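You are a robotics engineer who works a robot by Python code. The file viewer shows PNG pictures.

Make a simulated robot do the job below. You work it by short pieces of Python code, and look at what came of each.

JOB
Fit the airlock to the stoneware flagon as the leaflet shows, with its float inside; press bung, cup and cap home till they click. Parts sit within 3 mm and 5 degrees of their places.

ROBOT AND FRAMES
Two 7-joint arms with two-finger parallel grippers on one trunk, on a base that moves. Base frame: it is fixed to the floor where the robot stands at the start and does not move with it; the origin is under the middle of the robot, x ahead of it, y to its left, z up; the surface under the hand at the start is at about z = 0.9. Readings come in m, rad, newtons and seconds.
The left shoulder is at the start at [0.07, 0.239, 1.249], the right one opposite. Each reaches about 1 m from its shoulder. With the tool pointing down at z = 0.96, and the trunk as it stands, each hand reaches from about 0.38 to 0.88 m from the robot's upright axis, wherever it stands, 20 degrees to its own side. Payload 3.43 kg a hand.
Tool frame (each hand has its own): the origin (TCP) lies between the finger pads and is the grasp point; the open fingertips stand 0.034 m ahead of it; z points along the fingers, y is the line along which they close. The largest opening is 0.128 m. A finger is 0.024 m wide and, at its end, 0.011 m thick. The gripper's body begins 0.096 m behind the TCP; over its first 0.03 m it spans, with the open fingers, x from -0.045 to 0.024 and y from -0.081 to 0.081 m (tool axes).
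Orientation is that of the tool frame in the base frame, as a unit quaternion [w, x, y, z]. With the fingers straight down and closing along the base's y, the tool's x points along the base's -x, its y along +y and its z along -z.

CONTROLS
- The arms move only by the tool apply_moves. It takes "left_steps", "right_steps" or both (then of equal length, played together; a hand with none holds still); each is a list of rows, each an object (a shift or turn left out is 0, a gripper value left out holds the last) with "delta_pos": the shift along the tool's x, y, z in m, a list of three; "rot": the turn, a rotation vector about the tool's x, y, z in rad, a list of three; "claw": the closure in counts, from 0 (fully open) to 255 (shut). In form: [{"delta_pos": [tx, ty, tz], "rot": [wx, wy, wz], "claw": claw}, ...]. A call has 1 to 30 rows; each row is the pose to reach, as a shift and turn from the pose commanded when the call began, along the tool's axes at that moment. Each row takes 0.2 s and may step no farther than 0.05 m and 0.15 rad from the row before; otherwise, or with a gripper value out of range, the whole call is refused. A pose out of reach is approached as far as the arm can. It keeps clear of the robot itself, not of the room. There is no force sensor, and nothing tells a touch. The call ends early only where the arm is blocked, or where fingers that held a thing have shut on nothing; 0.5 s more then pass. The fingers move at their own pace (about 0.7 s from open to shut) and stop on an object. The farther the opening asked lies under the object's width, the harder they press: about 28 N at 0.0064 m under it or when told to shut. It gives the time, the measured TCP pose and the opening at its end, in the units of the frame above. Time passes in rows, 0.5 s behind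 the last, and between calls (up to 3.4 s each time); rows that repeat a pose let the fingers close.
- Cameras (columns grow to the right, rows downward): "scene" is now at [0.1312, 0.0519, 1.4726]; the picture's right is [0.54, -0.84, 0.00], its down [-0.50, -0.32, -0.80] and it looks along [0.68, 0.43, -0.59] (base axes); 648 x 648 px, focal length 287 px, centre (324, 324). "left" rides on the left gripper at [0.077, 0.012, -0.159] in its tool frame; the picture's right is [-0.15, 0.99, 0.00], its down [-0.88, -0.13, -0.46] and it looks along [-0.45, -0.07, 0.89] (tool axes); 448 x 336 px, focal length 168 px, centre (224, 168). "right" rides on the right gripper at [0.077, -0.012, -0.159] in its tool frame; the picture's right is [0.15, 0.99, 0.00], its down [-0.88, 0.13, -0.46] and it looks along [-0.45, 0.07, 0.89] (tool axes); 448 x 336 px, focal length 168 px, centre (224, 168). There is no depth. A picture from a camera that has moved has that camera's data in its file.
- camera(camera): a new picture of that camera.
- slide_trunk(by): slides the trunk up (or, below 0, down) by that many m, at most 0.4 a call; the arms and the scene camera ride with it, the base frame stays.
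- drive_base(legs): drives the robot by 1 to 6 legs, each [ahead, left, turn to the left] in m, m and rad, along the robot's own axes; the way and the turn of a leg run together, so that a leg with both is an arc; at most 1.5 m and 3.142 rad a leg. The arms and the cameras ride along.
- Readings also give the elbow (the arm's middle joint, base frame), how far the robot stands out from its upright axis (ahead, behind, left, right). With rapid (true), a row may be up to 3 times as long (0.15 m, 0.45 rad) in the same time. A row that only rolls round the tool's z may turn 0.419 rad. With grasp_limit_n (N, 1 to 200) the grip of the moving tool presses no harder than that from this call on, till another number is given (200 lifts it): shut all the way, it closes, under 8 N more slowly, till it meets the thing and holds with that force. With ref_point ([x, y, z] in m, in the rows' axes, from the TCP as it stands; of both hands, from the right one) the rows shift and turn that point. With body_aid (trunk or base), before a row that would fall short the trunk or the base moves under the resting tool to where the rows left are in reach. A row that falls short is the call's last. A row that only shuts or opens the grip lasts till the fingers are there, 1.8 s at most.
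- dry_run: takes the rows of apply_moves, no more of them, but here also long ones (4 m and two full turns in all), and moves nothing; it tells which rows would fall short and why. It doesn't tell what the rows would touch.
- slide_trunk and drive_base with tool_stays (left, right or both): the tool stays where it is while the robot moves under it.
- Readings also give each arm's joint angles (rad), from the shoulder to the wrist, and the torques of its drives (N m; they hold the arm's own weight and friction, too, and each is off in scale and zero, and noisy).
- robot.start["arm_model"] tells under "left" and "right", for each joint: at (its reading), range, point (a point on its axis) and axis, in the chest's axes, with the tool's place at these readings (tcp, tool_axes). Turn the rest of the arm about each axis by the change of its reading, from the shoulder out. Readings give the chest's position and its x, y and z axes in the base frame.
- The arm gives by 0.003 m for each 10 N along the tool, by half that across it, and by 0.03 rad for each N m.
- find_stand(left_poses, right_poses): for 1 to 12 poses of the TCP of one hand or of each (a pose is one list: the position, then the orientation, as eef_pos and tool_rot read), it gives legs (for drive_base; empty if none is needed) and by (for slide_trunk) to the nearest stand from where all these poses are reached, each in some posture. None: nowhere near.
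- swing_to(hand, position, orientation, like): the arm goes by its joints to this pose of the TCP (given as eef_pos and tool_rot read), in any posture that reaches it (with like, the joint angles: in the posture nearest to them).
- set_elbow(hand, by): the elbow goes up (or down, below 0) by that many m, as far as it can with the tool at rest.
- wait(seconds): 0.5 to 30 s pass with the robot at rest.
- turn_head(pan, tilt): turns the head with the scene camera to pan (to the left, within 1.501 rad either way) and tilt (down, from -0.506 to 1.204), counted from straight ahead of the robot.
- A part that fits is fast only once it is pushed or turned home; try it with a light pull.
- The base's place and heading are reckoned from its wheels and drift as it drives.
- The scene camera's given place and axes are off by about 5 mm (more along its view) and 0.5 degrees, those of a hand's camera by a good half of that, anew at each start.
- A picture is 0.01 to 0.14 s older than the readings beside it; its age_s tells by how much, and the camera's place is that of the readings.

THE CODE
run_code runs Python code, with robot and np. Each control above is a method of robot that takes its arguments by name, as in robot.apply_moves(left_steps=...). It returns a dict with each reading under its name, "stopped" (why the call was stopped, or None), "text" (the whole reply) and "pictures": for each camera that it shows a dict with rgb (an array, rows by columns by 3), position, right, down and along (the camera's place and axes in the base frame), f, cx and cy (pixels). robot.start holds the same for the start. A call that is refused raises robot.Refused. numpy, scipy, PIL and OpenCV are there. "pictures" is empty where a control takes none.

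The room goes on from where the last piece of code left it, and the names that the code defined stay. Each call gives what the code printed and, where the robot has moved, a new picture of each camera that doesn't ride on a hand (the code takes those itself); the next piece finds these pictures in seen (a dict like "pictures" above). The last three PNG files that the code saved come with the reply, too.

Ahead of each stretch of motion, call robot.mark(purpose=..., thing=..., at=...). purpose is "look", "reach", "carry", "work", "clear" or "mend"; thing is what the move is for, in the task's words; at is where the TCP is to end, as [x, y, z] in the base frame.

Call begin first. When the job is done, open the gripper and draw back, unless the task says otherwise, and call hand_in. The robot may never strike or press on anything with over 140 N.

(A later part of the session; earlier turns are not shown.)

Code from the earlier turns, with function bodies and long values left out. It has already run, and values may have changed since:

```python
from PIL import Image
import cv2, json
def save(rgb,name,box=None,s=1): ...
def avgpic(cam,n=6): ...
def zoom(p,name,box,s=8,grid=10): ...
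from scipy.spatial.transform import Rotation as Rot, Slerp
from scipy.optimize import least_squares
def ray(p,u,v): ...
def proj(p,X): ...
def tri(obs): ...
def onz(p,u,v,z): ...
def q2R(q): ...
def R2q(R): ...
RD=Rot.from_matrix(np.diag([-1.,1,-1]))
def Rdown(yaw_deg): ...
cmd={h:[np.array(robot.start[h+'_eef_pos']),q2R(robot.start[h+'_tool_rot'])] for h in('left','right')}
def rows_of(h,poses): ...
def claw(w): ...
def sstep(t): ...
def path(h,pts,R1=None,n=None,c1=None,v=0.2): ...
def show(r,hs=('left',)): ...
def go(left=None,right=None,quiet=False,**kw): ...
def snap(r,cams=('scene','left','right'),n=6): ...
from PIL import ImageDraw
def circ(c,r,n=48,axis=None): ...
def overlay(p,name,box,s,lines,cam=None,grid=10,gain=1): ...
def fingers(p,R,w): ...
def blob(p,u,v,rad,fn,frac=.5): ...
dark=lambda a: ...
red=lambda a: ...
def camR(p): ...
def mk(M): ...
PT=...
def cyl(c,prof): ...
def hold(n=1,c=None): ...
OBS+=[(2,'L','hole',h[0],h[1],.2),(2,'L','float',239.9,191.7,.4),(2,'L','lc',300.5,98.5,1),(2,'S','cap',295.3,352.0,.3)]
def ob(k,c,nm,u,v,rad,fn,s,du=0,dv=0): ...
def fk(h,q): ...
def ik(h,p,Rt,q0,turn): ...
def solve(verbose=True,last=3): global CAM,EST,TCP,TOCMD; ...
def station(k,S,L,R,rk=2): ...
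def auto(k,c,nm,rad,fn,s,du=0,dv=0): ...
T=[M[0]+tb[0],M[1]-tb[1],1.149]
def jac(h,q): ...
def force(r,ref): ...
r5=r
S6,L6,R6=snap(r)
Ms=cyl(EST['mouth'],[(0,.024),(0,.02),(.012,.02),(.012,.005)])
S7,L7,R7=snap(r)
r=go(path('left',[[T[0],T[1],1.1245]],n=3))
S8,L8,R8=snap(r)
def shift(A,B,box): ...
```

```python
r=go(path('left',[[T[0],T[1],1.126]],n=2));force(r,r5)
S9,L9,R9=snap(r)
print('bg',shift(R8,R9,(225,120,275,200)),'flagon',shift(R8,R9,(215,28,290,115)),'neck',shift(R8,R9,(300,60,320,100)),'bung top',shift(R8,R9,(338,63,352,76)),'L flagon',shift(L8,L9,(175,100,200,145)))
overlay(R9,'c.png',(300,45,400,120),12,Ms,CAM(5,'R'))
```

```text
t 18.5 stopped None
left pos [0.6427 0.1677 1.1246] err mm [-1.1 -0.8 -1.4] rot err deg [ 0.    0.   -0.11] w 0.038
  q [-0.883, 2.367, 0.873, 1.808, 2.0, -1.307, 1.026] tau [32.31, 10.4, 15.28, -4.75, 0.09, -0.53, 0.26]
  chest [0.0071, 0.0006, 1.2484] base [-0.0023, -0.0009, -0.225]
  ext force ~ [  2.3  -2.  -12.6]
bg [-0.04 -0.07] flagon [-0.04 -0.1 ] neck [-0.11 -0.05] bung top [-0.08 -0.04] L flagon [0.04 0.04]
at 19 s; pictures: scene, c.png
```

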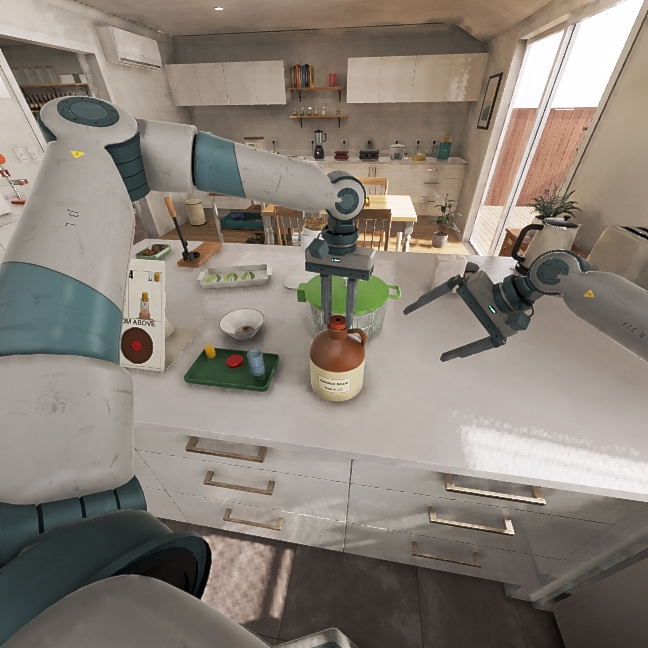

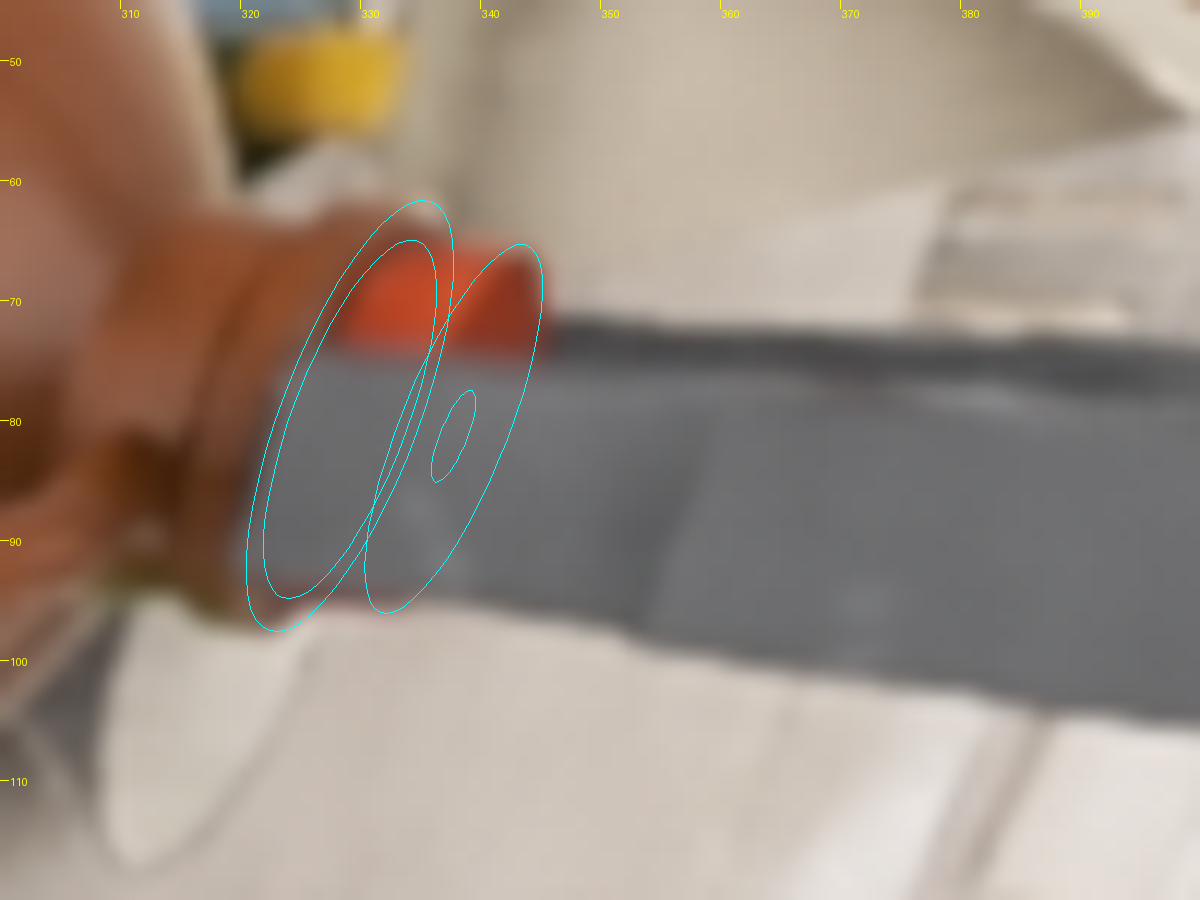

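```python
robot.mark(purpose='clear',thing='bung',at=[T[0],T[1],1.16])
go([(np.array([T[0],T[1],1.123]),RD,None),(np.array([T[0],T[1],1.123]),RD,claw(0.062))],quiet=True)
C=TOCMD(EST['cup'])
robot.mark(purpose='reach',thing='cup',at=[C[0],C[1],0.978])
r=go(path('left',[[T[0],T[1],1.175],[C[0]+.005,C[1]-.02,1.17],[C[0],C[1],1.045]],v=.22))
S10,L10,R10=snap(r);station(10,S10,L10,R10);solve(False)
Ms=cyl(EST['cap'],[(0,.0215),(-.011,.0215)])+cyl(EST['float'],[(0,.012),(-.032,.012)])+cyl(EST['cup'],[(0,.018),(-.06,.018),(-.086,.015)])
overlay(L10,'a.png',(185,110,265,190),12,Ms,CAM(10,'L'))
overlay(L10,'b.png',(185,110,350,210),7,[],CAM(10,'L'))
overlay(R10,'c.png',(300,45,400,120),12,[],CAM(10,'R'))
```

```text
t 23.0 stopped None
left pos [0.5842 0.3666 1.0469] err mm [-1.9 -1.9  1.9] rot err deg [-0.11  0.11 -0.11] w 0.0619
  q [-0.777, 1.864, 0.709, 1.972, 1.728, -1.408, 0.806] tau [17.26, 20.69, 12.03, -0.81, -0.04, 0.06, 0.15]
  chest [0.0056, 0.0006, 1.2495] base [-0.0023, -0.0009, -0.225]
at 23 s; pictures: scene, a.png, b.png, c.png
```

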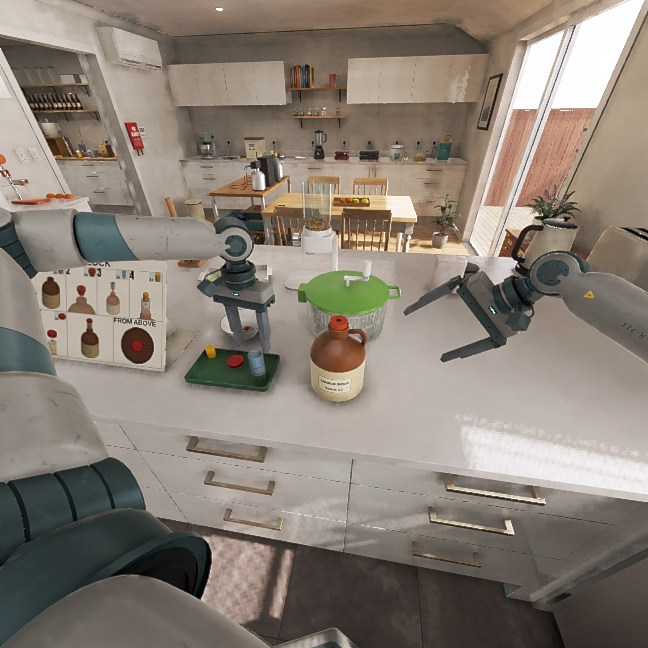

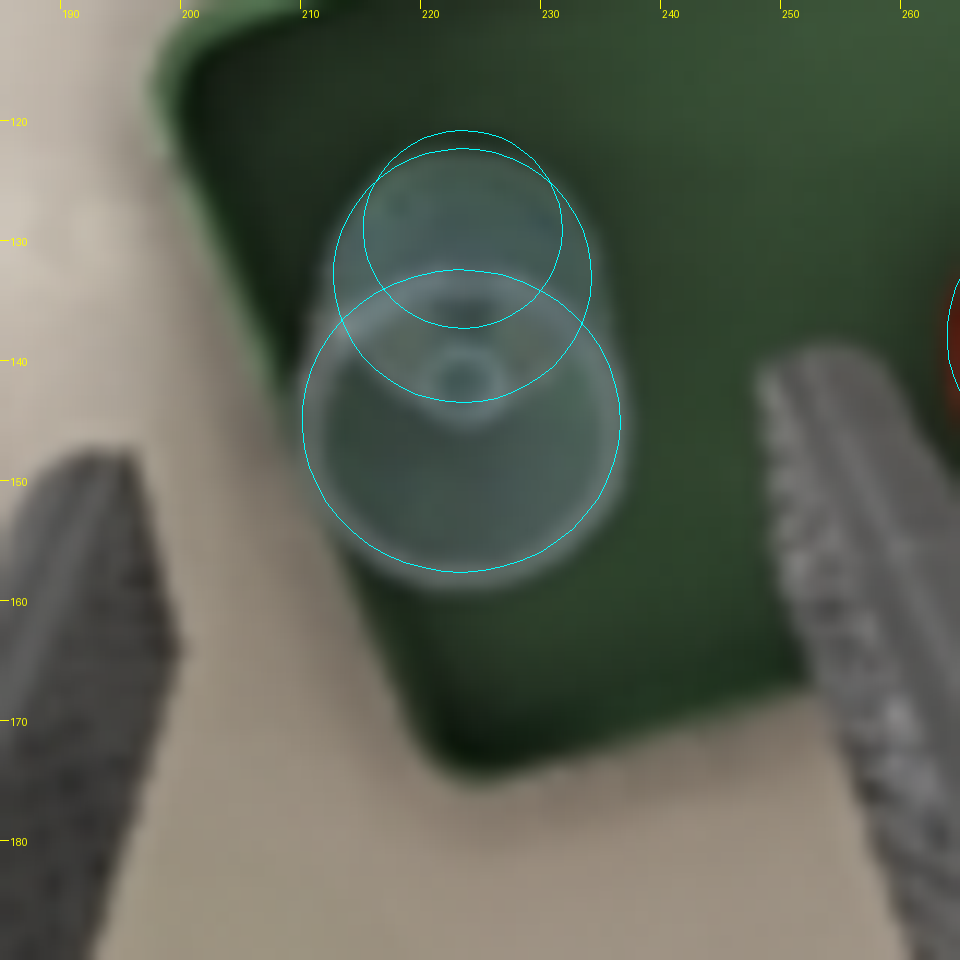

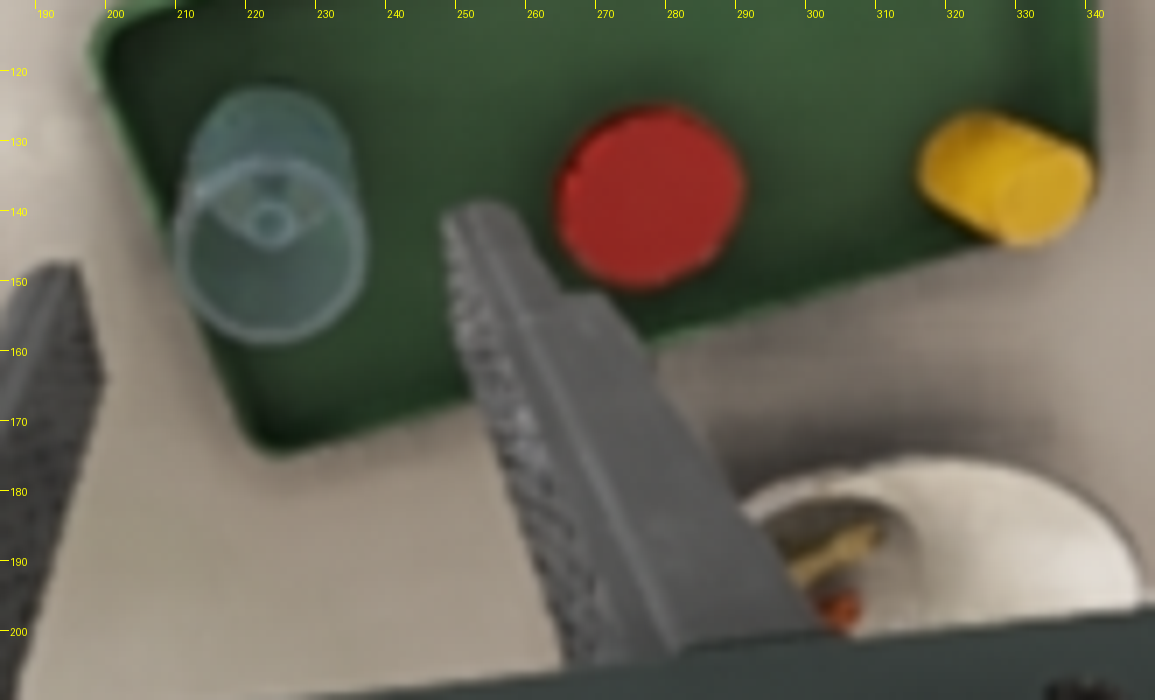

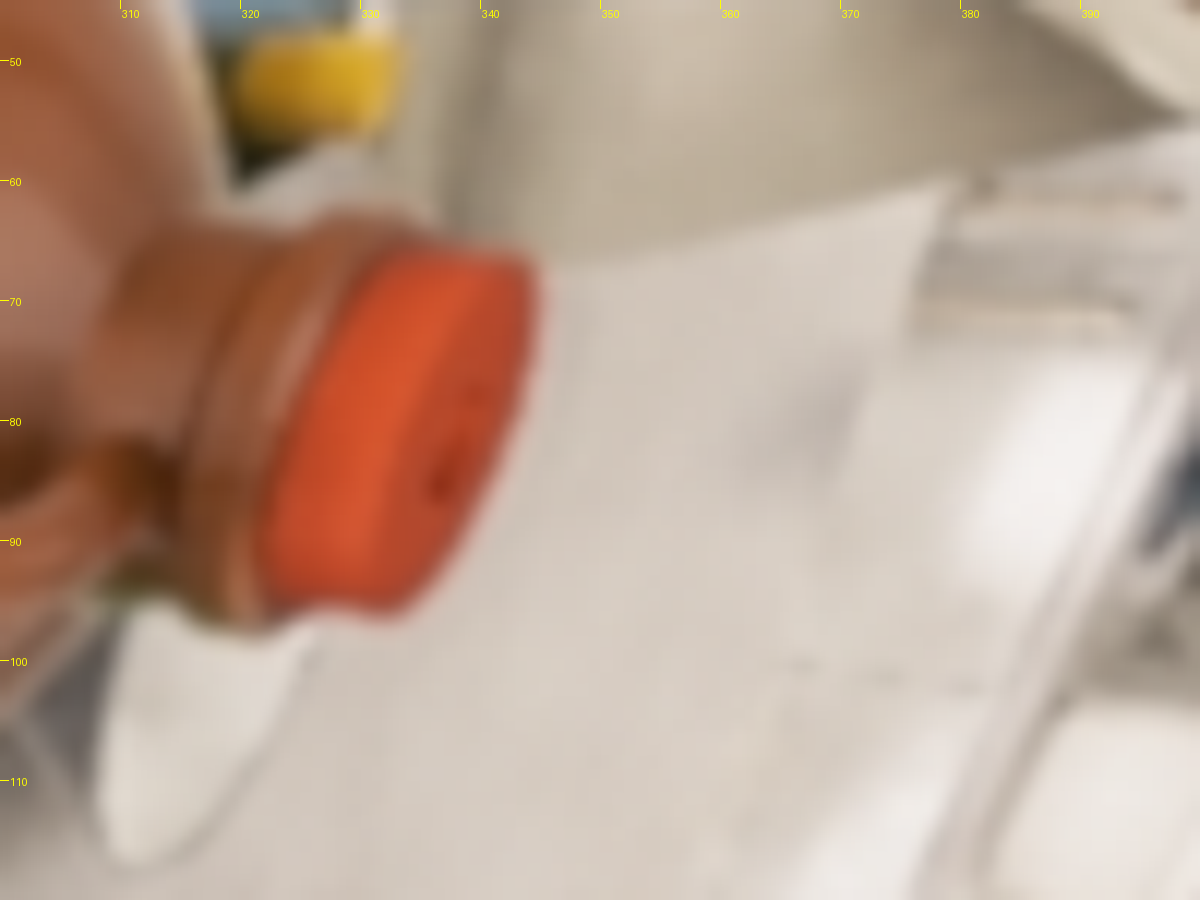

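```python
from scipy.ndimage import map_coordinates,gaussian_filter1d
def fitcirc(P,cam,c,r,mode,fn=lambda a:a.mean(-1),rng=.003,angs=None,fixr=False):
    """mode: 'ridge', 'fall' (inside brighter), 'rise'; returns centre pixel, centre on plane, radius"""
    img=fn(P['rgb']);c=np.array(c,float);A=np.radians(np.arange(0,360,6) if angs is None else angs)
    for it in range(3):
        pts=[];rr=r+np.linspace(-rng,rng,61)
        for a in A:
            dirn=np.array([np.cos(a),np.sin(a),0]);uv=proj(cam,c+rr[:,None]*dirn)
            v=gaussian_filter1d(map_coordinates(img,[uv[:,1]-.5,uv[:,0]-.5],order=3),2,mode='nearest')
            g={'ridge':v-np.linspace(v[0],v[-1],61),'fall':-np.gradient(v),'rise':np.gradient(v)}[mode]
            pts.append((c+rr[g.argmax()]*dirn)[:2])
        pts=np.array(pts)
        s=least_squares(lambda x:np.linalg.norm(pts-x[:2],axis=1)-(r if fixr else x[2]),[c[0],c[1],r],loss='soft_l1',f_scale=.0002)
        c[:2]=s.x[:2];r=r if fixr else s.x[2]
    uv=proj(cam,c);print('fit',c.round(4),'r',round(r,4),'mad mm',round(np.median(np.abs(s.fun))*1000,2),'uv',uv.round(2));return uv
uv=fitcirc(L10,CAM(10,'L'),EST['cup'],.018,'ridge');OBS.append((10,'L','cup',*uv,.2))
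uv=fitcirc(L10,CAM(10,'L'),EST['cap'],.022,'fall',lambda a:a[...,0]);OBS.append((10,'L','cap',*uv,.25))
OBS.append((10,'L','float',333.7,137.6,.5))
PT['bh']=list(EST['mouth']+[0,0,.012]);EST['bh']=np.array(PT['bh'])
auto(10,'S','bh',3.5,dark,.3);auto(10,'S','dot',9,red,.2);auto(10,'S','cap',11,red,.3,-.1,-.95)
OBS.append((10,'R','bh',337.6,81.6,.4))
solve()
C=TOCMD(EST['cup'])
robot.mark(purpose='reach',thing='cup',at=[C[0],C[1],0.978])
r=go(path('left',[[C[0],C[1],0.978]],n=6,c1=claw(.053)))
S11,L11,R11=snap(r);station(11,S11,L11,R11);solve(False)
uv=fitcirc(L11,CAM(11,'L'),EST['cup'],.018,'ridge')
Ms=cyl(EST['cup'],[(0,.019),(-.06,.019),(-.017,.004)])
overlay(L11,'a.png',(180,120,275,205),12,Ms,CAM(11,'L'))
```

```text
fit [0.5865 0.3688 0.986 ] r 0.0176 mad mm 0.2 uv [223.56 146.15]
fit [0.6137 0.4628 0.9117] r 0.0229 mad mm 0.2 uv [277.87 138.93]
10 S bh [338.8, 320.29, 4.0]
     pred 338.47 320.6
10 S dot [137.32, 345.75, 10.43]
     pred 136.96 345.9
10 S cap [235.38, 361.14, 14.61]
     pred 235.02 360.38
hole [0.5643 0.5313 0.9315] +- [0.7 0.5 1.2] ('cmd', array([0.5647, 0.5314, 0.9324]))
cap [0.6133 0.4618 0.9118] +- [1.  0.9 1.6] ('cmd', array([0.6137, 0.4619, 0.9126]))
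float [0.6171 0.5461 0.9331] +- [0.9 0.7 1.3] ('cmd', array([0.6175, 0.5462, 0.9339]))
cup [0.5861 0.3685 0.9861] +- [0.8 0.7 1.4] ('cmd', array([0.5865, 0.3685, 0.9868]))
mouth [0.6431 0.1688 1.0855] +- [0.7 0.7 1.2] ('cmd', array([0.6436, 0.1688, 1.0862]))
dot [0.5353 0.7176 0.9572] +- [1.  1.3 1.6] ('cmd', array([0.5356, 0.7177, 0.9581]))
lc [0.519  0.6302 0.9007] +- [1.  1.4 2.4] ('cmd', array([0.5193, 0.6303, 0.9016]))
T_bung [0.0004 0.0001 0.0245] +- [0.6 0.4 1.3] 
bh [0.6434 0.1687 1.0975] +- [1.1 1.2 1.5] ('cmd', array([0.6439, 0.1687, 1.0982]))
ml [0.1 0.6 0.9] [ 0.15 -0.35 -0.21]
ep [-0.5  0.  -0.7] [-0.02 -0.   -0.02]
('e', 4) [0.  0.1 0.1] [ 0.03 -0.01  0.01]
('e', 5) [ 0. -0.  0.] [ 0. -0. -0.]
('e', 10) [-0.1 -0.1 -0.2] [-0.03  0.01 -0.03]
t 24.8 stopped None
left pos [0.5837 0.3676 0.9803] err mm [-2.8 -0.9  2.3] rot err deg [ 0.    0.11 -0.11] w 0.0553
  q [-0.867, 1.895, 0.606, 1.97, 1.655, -1.227, 0.827] tau [16.79, 19.68, 12.25, -1.73, -0.09, 0.08, 0.12]
  chest [0.0053, 0.0011, 1.2507] base [-0.0023, -0.0009, -0.225]
fit [0.5859 0.369  0.9861] r 0.0177 mad mm 0.31 uv [223.6  168.47]
at 25 s; pictures: scene, a.png
```

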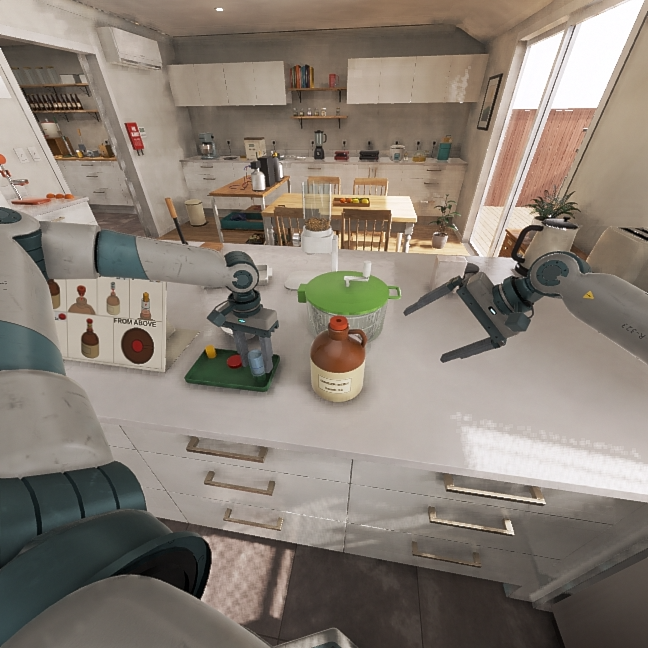

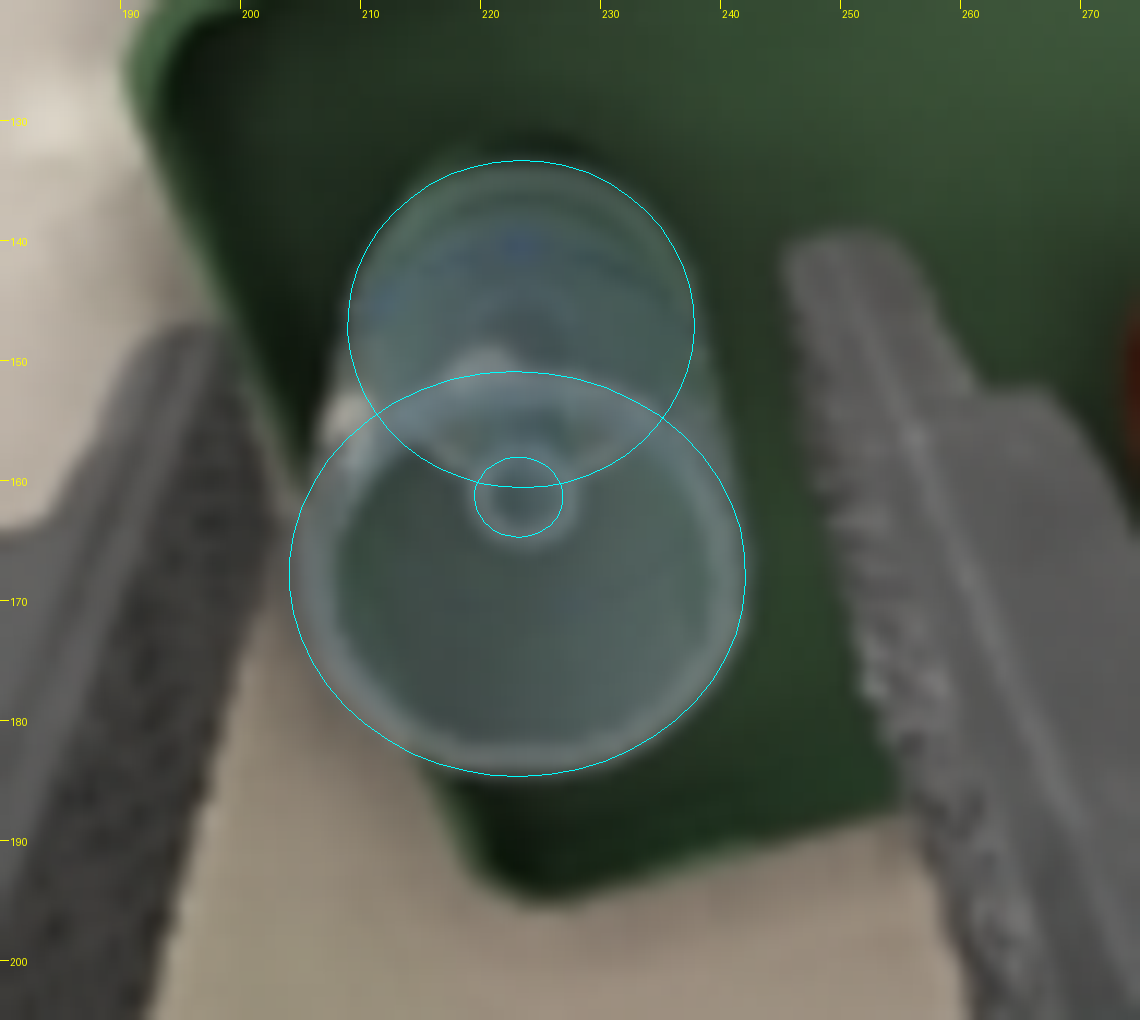

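```python
OBS.append((11,'L','cup',*uv,.2))
r=go(hold(1,255))
assert 0.03<r['left_gripper_width']<0.042
T2=[0.6439,0.1686,1.186]
robot.mark(purpose='carry',thing='cup',at=T2)
P_=path('left',[[C[0],C[1],1.12],[0.61,0.29,1.212],[T2[0],T2[1]+.004,1.215],T2],v=.19)
print([(q[0]-cmd['left'][0]).round(4) for q in P_[:5]])
r=go(P_);r12=r
S12,L12,R12=snap(r);station(12,S12,L12,R12);solve(False)
p,R=TCP(12)
uv=fitcirc(L12,CAM(12,'L'),p+[0,0,.0088],.018,'ridge')
Ms=cyl(p+[0,0,.0088],[(0,.019),(-.06,.019),(-.082,.004)])+cyl(EST['bh'],[(0,.02),(0,.005)])
overlay(L12,'a.png',(180,110,275,195),12,Ms,CAM(12,'L'))
overlay(S12,'b.png',(310,275,370,335),16,Ms,CAM(12,'S'))
overlay(R12,'c.png',(310,50,440,125),9,Ms,CAM(12,'R'))
```

```text
t 25.3 stopped None
left pos [0.5836 0.3678 0.9804] err mm [-2.9 -0.7  2.4] rot err deg [ 0.    0.11 -0.11] w 0.0364
  q [-0.867, 1.895, 0.606, 1.97, 1.656, -1.227, 0.826] tau [17.94, 18.76, 11.73, -1.23, 0.08, -0.09, 0.02]
  chest [0.0055, 0.0012, 1.2507] base [-0.0023, -0.0009, -0.225]
[array([0.    , 0.    , 0.0044]), array([0.   , 0.   , 0.017]), array([0.    , 0.    , 0.0365]), array([ 0.0001, -0.0002,  0.0617]), array([ 0.0005, -0.0016,  0.0916])]
t 29.1 stopped None
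left pos [0.6419 0.1679 1.1903] err mm [-2.  -0.7  4.3] rot err deg [ 0.    0.11 -0.11] w 0.0364
  q [-0.771, 2.407, 0.852, 1.74, 2.114, -1.382, 0.962] tau [25.11, 12.93, 11.6, -4.35, 0.05, 0.13, 0.03]
  chest [0.006, 0.0005, 1.2485] base [-0.0023, -0.0009, -0.225]
fit [0.6435 0.1693 1.1941] r 0.0194 mad mm 0.69 uv [223.93 168.69]
at 29 s; pictures: scene, a.png, b.png, c.png
```

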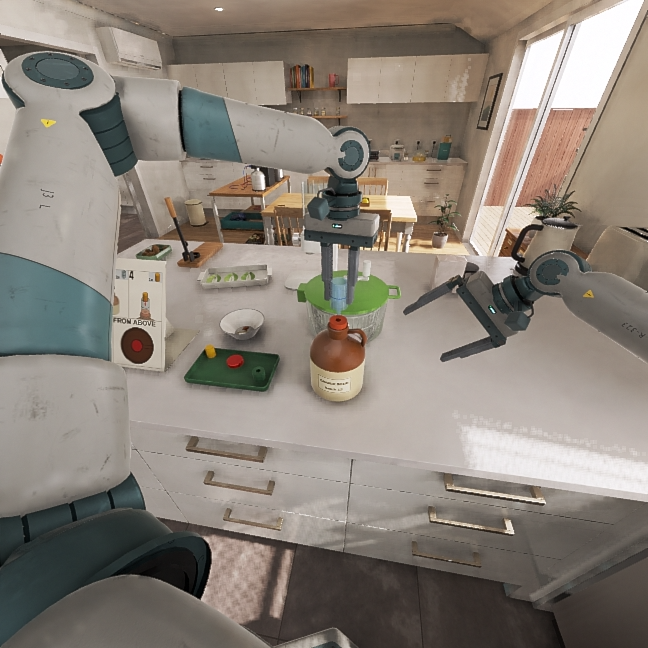

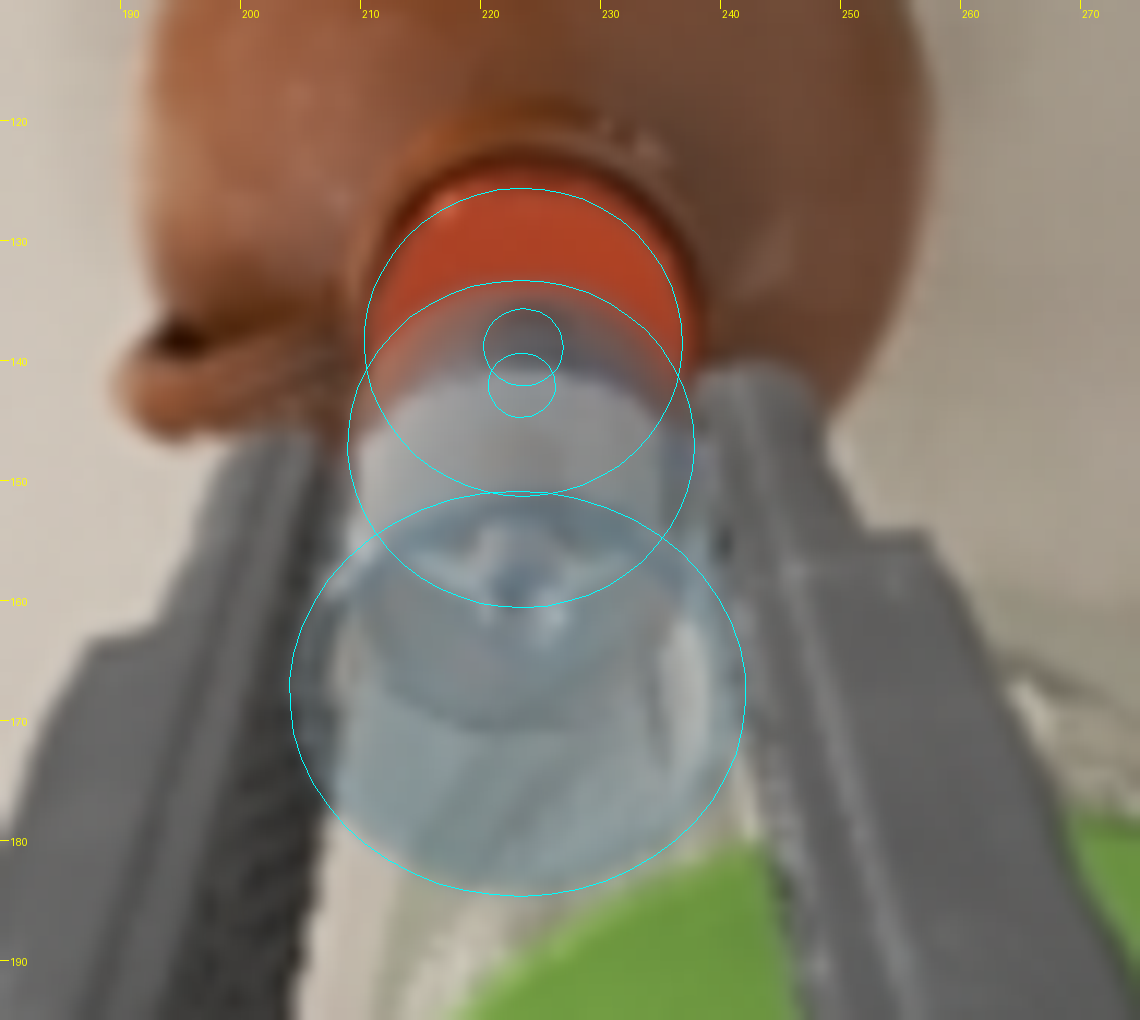

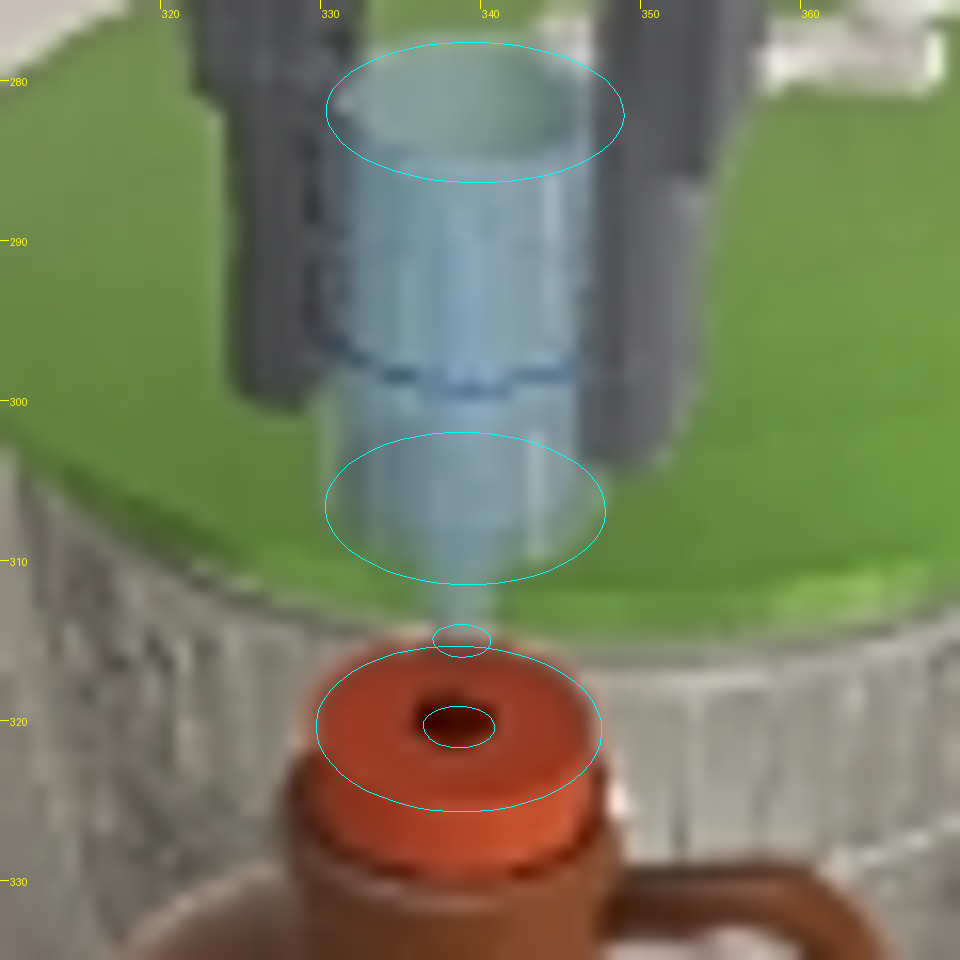

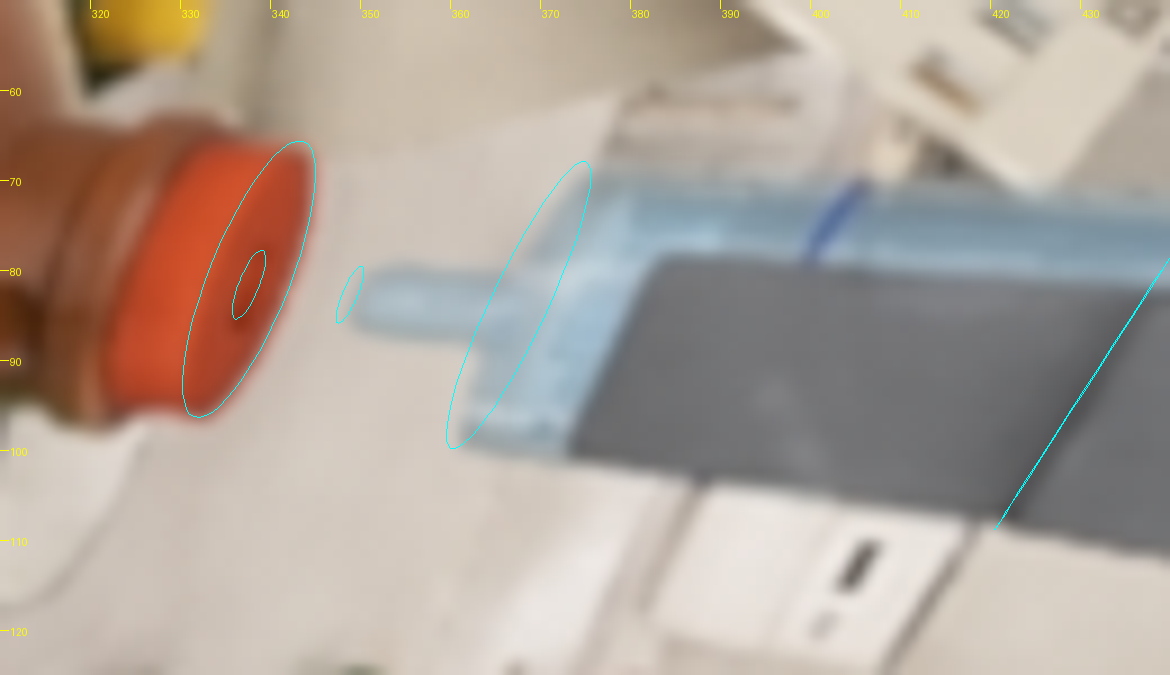

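```python
def rect(P,cam,c,z0,z1,hw=.035,res=.0001):
    d=np.array(c)-cam['position'];d[2]=0;d/=np.linalg.norm(d);e=np.array([d[1],-d[0],0])
    s=np.arange(-hw,hw,res)+res/2;z=np.arange(z1,z0,-res)
    X=np.array([c[0],c[1],0])+s[None,:,None]*e+z[:,None,None]*np.array([0,0,1]);uv=proj(cam,X)
    im=cv2.remap(P['rgb'].astype(np.float32),(uv[...,0]-.5).astype(np.float32),(uv[...,1]-.5).astype(np.float32),cv2.INTER_CUBIC)
    return im,s,z,e
def edges(R_,za,zb,r,tol=.0025):
    im,s,z,e=R_;pr=im[(z>za)&(z<zb)].mean(0);g=np.linalg.norm(gaussian_filter1d(pr,5,axis=0,order=1),axis=1)
    o=[s[m][g[m].argmax()] for m in(np.abs(s+r)<tol,np.abs(s-r)<tol)]
    return 'centre %.2f width %.1f'%(500*(o[0]+o[1]),1000*(o[1]-o[0]))
def rectsave(name,Rs):
    ims=[]
    for im,s,z,e in Rs:
        I=Image.fromarray(np.clip(im,0,255).astype(np.uint8));d=ImageDraw.Draw(I);d.line([(I.width/2,0),(I.width/2,I.height)],fill=(0,255,255))
        for zz in np.arange(np.ceil(z[-1]*200)/200,z[0],.005):
            y=(z[0]-zz)/(z[0]-z[1]);d.line([(0,y),(12,y)],fill=(0,0,255));d.line([(I.width/2-4,y),(I.width/2+4,y)],fill=(0,255,255));d.text((14,y-5),'%.3f'%zz,fill=(0,0,255))
        ims.append(np.array(I))
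    Image.fromarray(np.hstack(ims)).save(name)
a=rect(R12,CAM(12,'R'),EST['bh'],1.07,1.16);b=rect(S12,CAM(12,'S'),EST['bh'],1.07,1.16)
rectsave('a.png',[a,b])
print('R',a[3].round(2),'bung',edges(a,1.089,1.096,.02),'stem',edges(a,1.118,1.128,.0045),'cup',edges(a,1.139,1.145,.019))
print('S',b[3].round(2),'bung',edges(b,1.096,1.103,.02),'hole',edges(b,1.097,1.1,.005),'stem',edges(b,1.116,1.121,.0045),'neck',edges(b,1.075,1.082,.024))
print(fitcirc(L12,CAM(12,'L'),EST['bh']-[0,0,.012],.0205,'fall',red,angs=np.arange(105,256,5),fixr=True))
```

```text
R [ 0.99 -0.14  0.  ] bung centre 0.50 width 39.1 stem centre 0.35 width 10.0 cup centre 0.75 width 37.0
S [ 0.28 -0.96  0.  ] bung centre -1.00 width 38.9 hole centre -0.60 width 11.1 stem centre 0.80 width 7.1 neck centre -0.90 width 48.3
fit [0.6452 0.1693 1.0855] r 0.0205 mad mm 0.19 uv [224.22 137.63]
[224.21798834 137.63305328]
at 29 s; pictures: a.png
```

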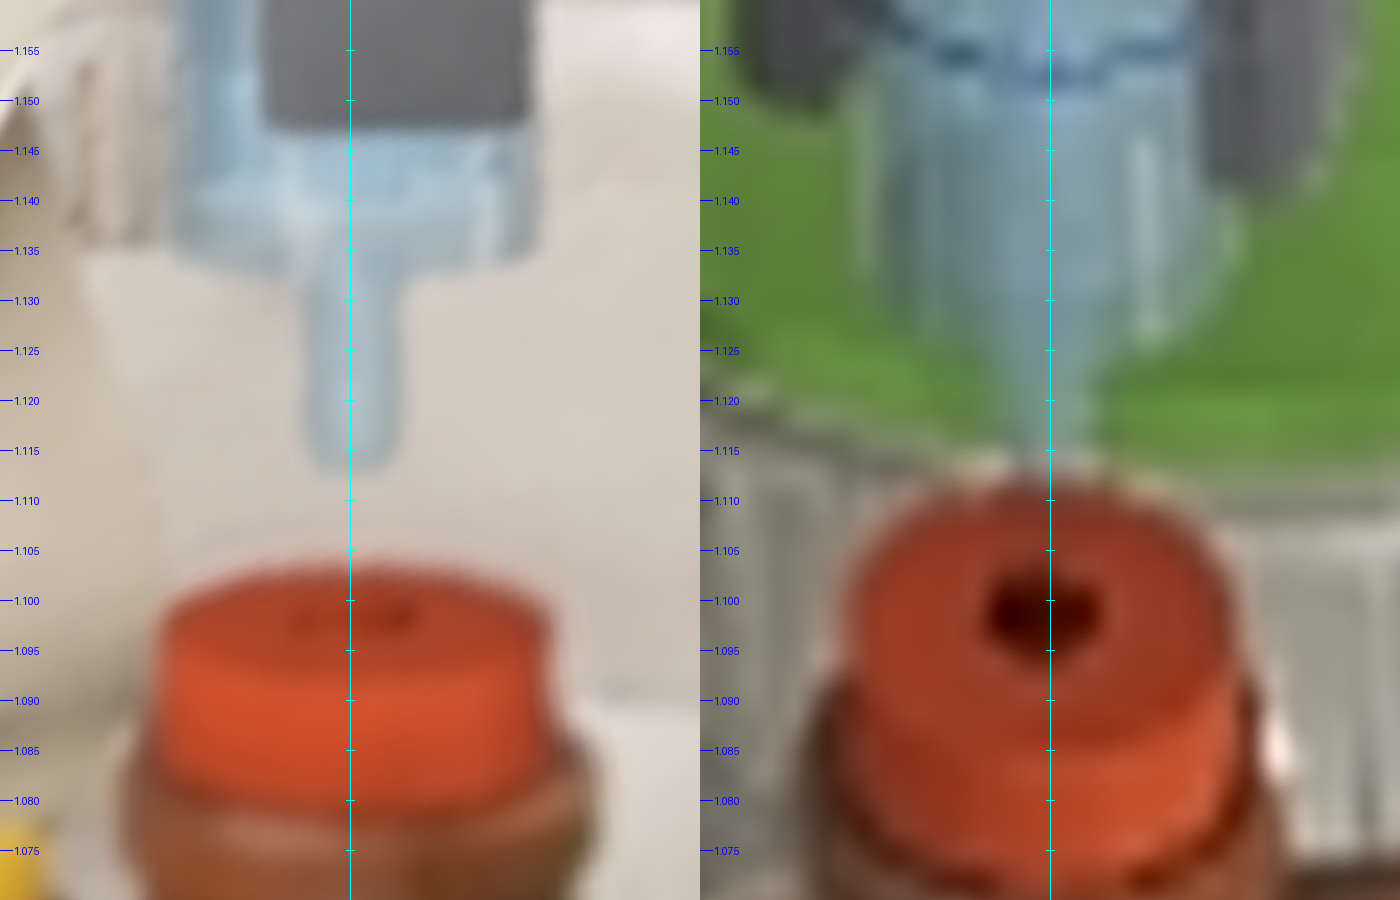

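```python
AX=[0.6440,0.1691]
robot.mark(purpose='work',thing='cup',at=AX+[1.145])
r=go(path('left',[AX+[1.177],AX+[1.165]],n=5));force(r,r12);r13=r
if r['left_eef_pos'][2]-1.165<0.0045:
    r=go(path('left',[AX+[1.145]],n=5));force(r,r13)
S14,L14,R14=snap(r)
a=rect(R14,CAM(12,'R'),EST['bh'],1.07,1.17);b=rect(S14,CAM(12,'S'),EST['bh'],1.07,1.17)
rectsave('a.png',[a,b])
```

```text
t 30.5 stopped None
left pos [0.6422 0.1679 1.1672] err mm [-1.8 -1.2  2.2] rot err deg [ 0.    0.34 -0.11] w 0.0364
  q [-0.794, 2.402, 0.834, 1.763, 2.091, -1.344, 0.972] tau [25.87, 11.19, 11.94, -3.58, -0.05, 0.19, 0.21]
  chest [0.0062, 0.0006, 1.2485] base [-0.0023, -0.0009, -0.225]
  ext force ~ [-0.1 -0.2 -0.5]
t 31.7 stopped None
left pos [0.6423 0.168  1.1512] err mm [-1.7 -1.1  6.2] rot err deg [ 0.    0.11 -0.11] w 0.0364
  q [-0.813, 2.4, 0.82, 1.78, 2.068, -1.309, 0.984] tau [20.8, 12.51, 8.57, -2.56, 0.5, 0.13, 0.07]
  chest [0.0044, 0.0004, 1.2489] base [-0.0023, -0.0009, -0.225]
  ext force ~ [1.4 0.9 9.5]
at 32 s; pictures: scene, a.png
```

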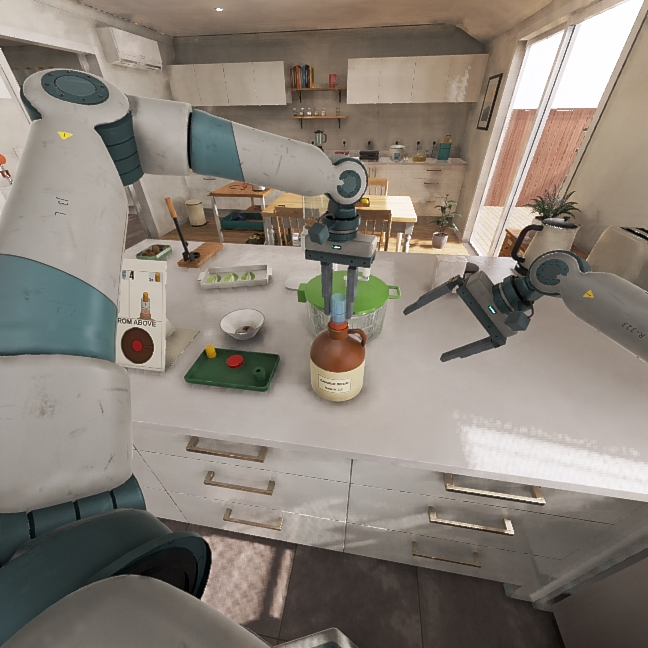

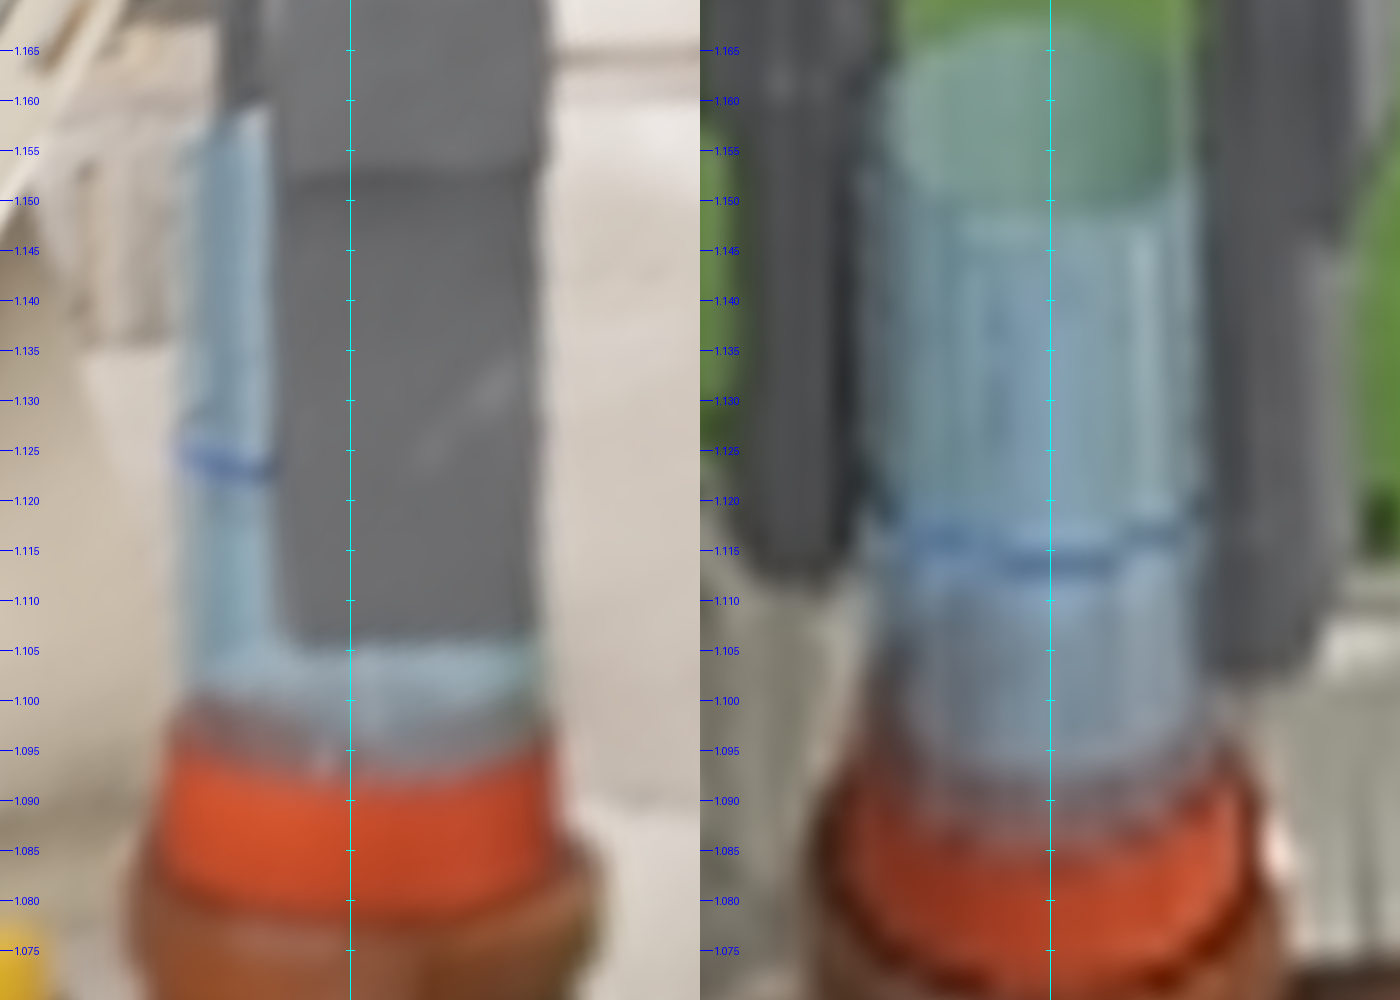

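```python
robot.mark(purpose='work',thing='cup',at=AX+[1.141])
r=go(path('left',[AX+[1.141]],n=2));force(r,r13)
S15,L15,R15=snap(r)
robot.mark(purpose='work',thing='cup (light pull)',at=AX+[1.152])
r=go(path('left',[AX+[1.152]],n=4));force(r,r13)
S16,L16,R16=snap(r)
print('neck',shift(R15,R16,(300,60,328,100)),'cup line',shift(R15,R16,(360,64,378,76)),'L flagon',shift(L15,L16,(175,100,200,145)))
a=rect(R15,CAM(12,'R'),EST['bh'],1.07,1.17);b=rect(R16,CAM(12,'R'),EST['bh'],1.07,1.17)
rectsave('a.png',[a,b])
```

```text
t 32.3 stopped None
left pos [0.6423 0.1679 1.1512] err mm [-1.7 -1.2 10.2] rot err deg [ 0.    0.11 -0.11] w 0.0364
  q [-0.815, 2.4, 0.82, 1.778, 2.068, -1.309, 0.983] tau [13.7, 11.9, 5.45, -0.81, 0.59, 0.8, 0.09]
  chest [0.0049, -0.0011, 1.2495] base [-0.0023, -0.0009, -0.223]
  ext force ~ [ 0.   3.3 22.9]
t 33.3 stopped None
left pos [0.6425 0.168  1.1512] err mm [-1.5 -1.1 -0.8] rot err deg [ 0.    0.34 -0.23] w 0.0364
  q [-0.81, 2.4, 0.819, 1.78, 2.072, -1.311, 0.981] tau [29.89, 11.18, 13.68, -4.73, 0.21, -0.03, 0.2]
  chest [0.0061, -0.0004, 1.2481] base [-0.0023, -0.0009, -0.225]
  ext force ~ [ 1.3 -0.5 -7.4]
neck [ 0.67 -0.76] cup line [ 0.74 -1.08] L flagon [0.05 0.18]
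at 33 s; pictures: scene, a.png
```

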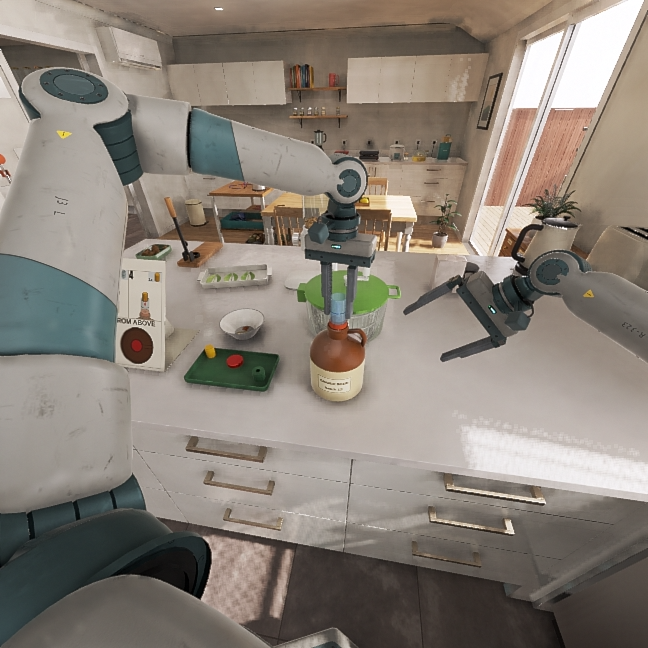

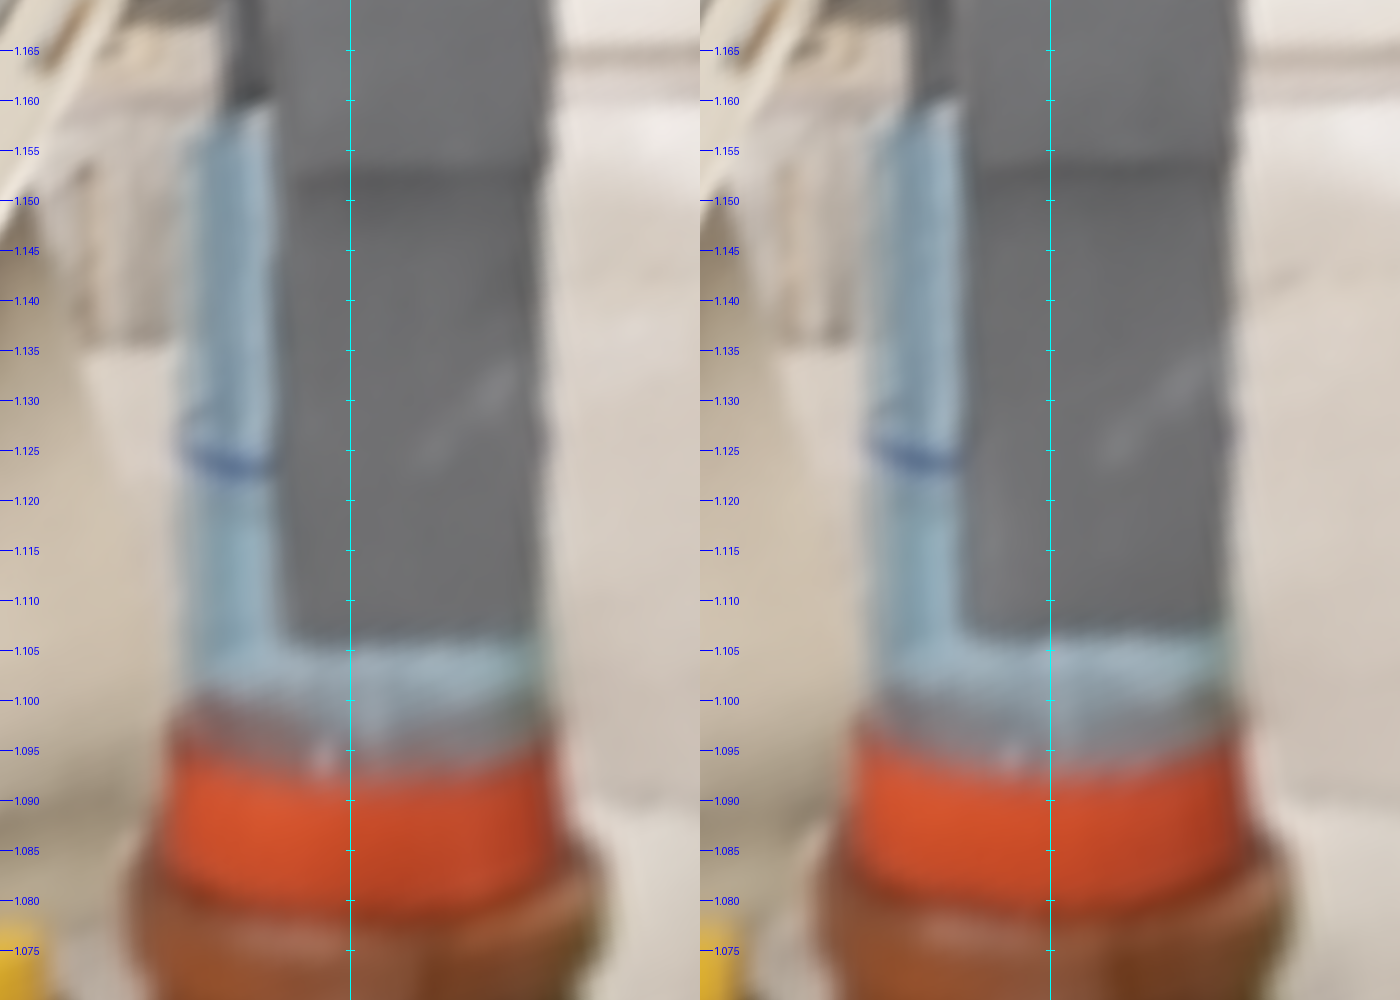

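```python
Fl=TOCMD(EST['float']);print(Fl)
pts=[AX+[1.25],[0.625,0.40,1.20],[Fl[0],Fl[1],1.10],[Fl[0],Fl[1],0.995]]
t=robot.dry_run(left_steps=rows_of('left',path('left',pts,v=.23)+[([Fl[0],Fl[1],0.958],RD)]))['text'];print(t)
if 'every row' in t:
    robot.mark(purpose='clear',thing='cup',at=AX+[1.22])
    go([(np.array(AX+[1.149]),RD,None),(np.array(AX+[1.149]),RD,claw(0.056))],quiet=True)
    P_=path('left',pts,v=.23)
    P_=[(p,R,claw(np.interp(i,[0,6,len(P_)-2],[.056,.056,.044]))) for i,(p,R,_) in enumerate(P_)]
    print([(q[0]-cmd['left'][0]).round(4) for q in P_[:7]])
    robot.mark(purpose='reach',thing='float',at=[Fl[0],Fl[1],0.96])
    assert all(np.linalg.norm(q[0][:2]-AX)<.003 for q in P_[:8] if q[0][2]<1.197 and q[0][1]<.25)
    r=go(P_)
    S17,L17,R17=snap(r);station(17,S17,L17,R17);solve(False)
    Ms=cyl(EST['cap'],[(0,.0225),(-.011,.0225)])+cyl(EST['float'],[(0,.012),(-.032,.012)])
    overlay(L17,'a.png',(150,110,265,190),10,Ms,CAM(17,'L'))
    a=rect(R17,CAM(17,'R'),EST['bh'],1.07,1.18);b=rect(S17,CAM(17,'S'),EST['bh'],1.07,1.18)
    rectsave('b.png',[a,b]);save(L17['rgb'][::-1,::-1],'c.png',None,2.5)
```

```text
[0.61739367 0.54633142 0.9339597 ]
every row is in reach
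[array([0.    , 0.    , 0.0046]), array([0.    , 0.    , 0.0177]), array([-0.    ,  0.0004,  0.0382]), array([-0.0004,  0.0053,  0.0647]), array([-0.0025,  0.0308,  0.0826]), array([-0.0056,  0.0677,  0.0836]), array([-0.0089,  0.1076,  0.0777])]
t 38.4 stopped None
left pos [0.617  0.5464 0.997 ] err mm [-0.4  0.1  2. ] rot err deg [0.   0.23 0.23] w 0.0454
  q [-0.705, 1.717, 0.534, 1.576, 1.682, -1.395, 0.307] tau [13.92, 28.68, 12.89, -0.96, 0.11, 0.18, 0.16]
  chest [0.0052, 0.0016, 1.2496] base [-0.0023, -0.0009, -0.225]
at 38 s; pictures: scene, a.png, b.png, c.png
```

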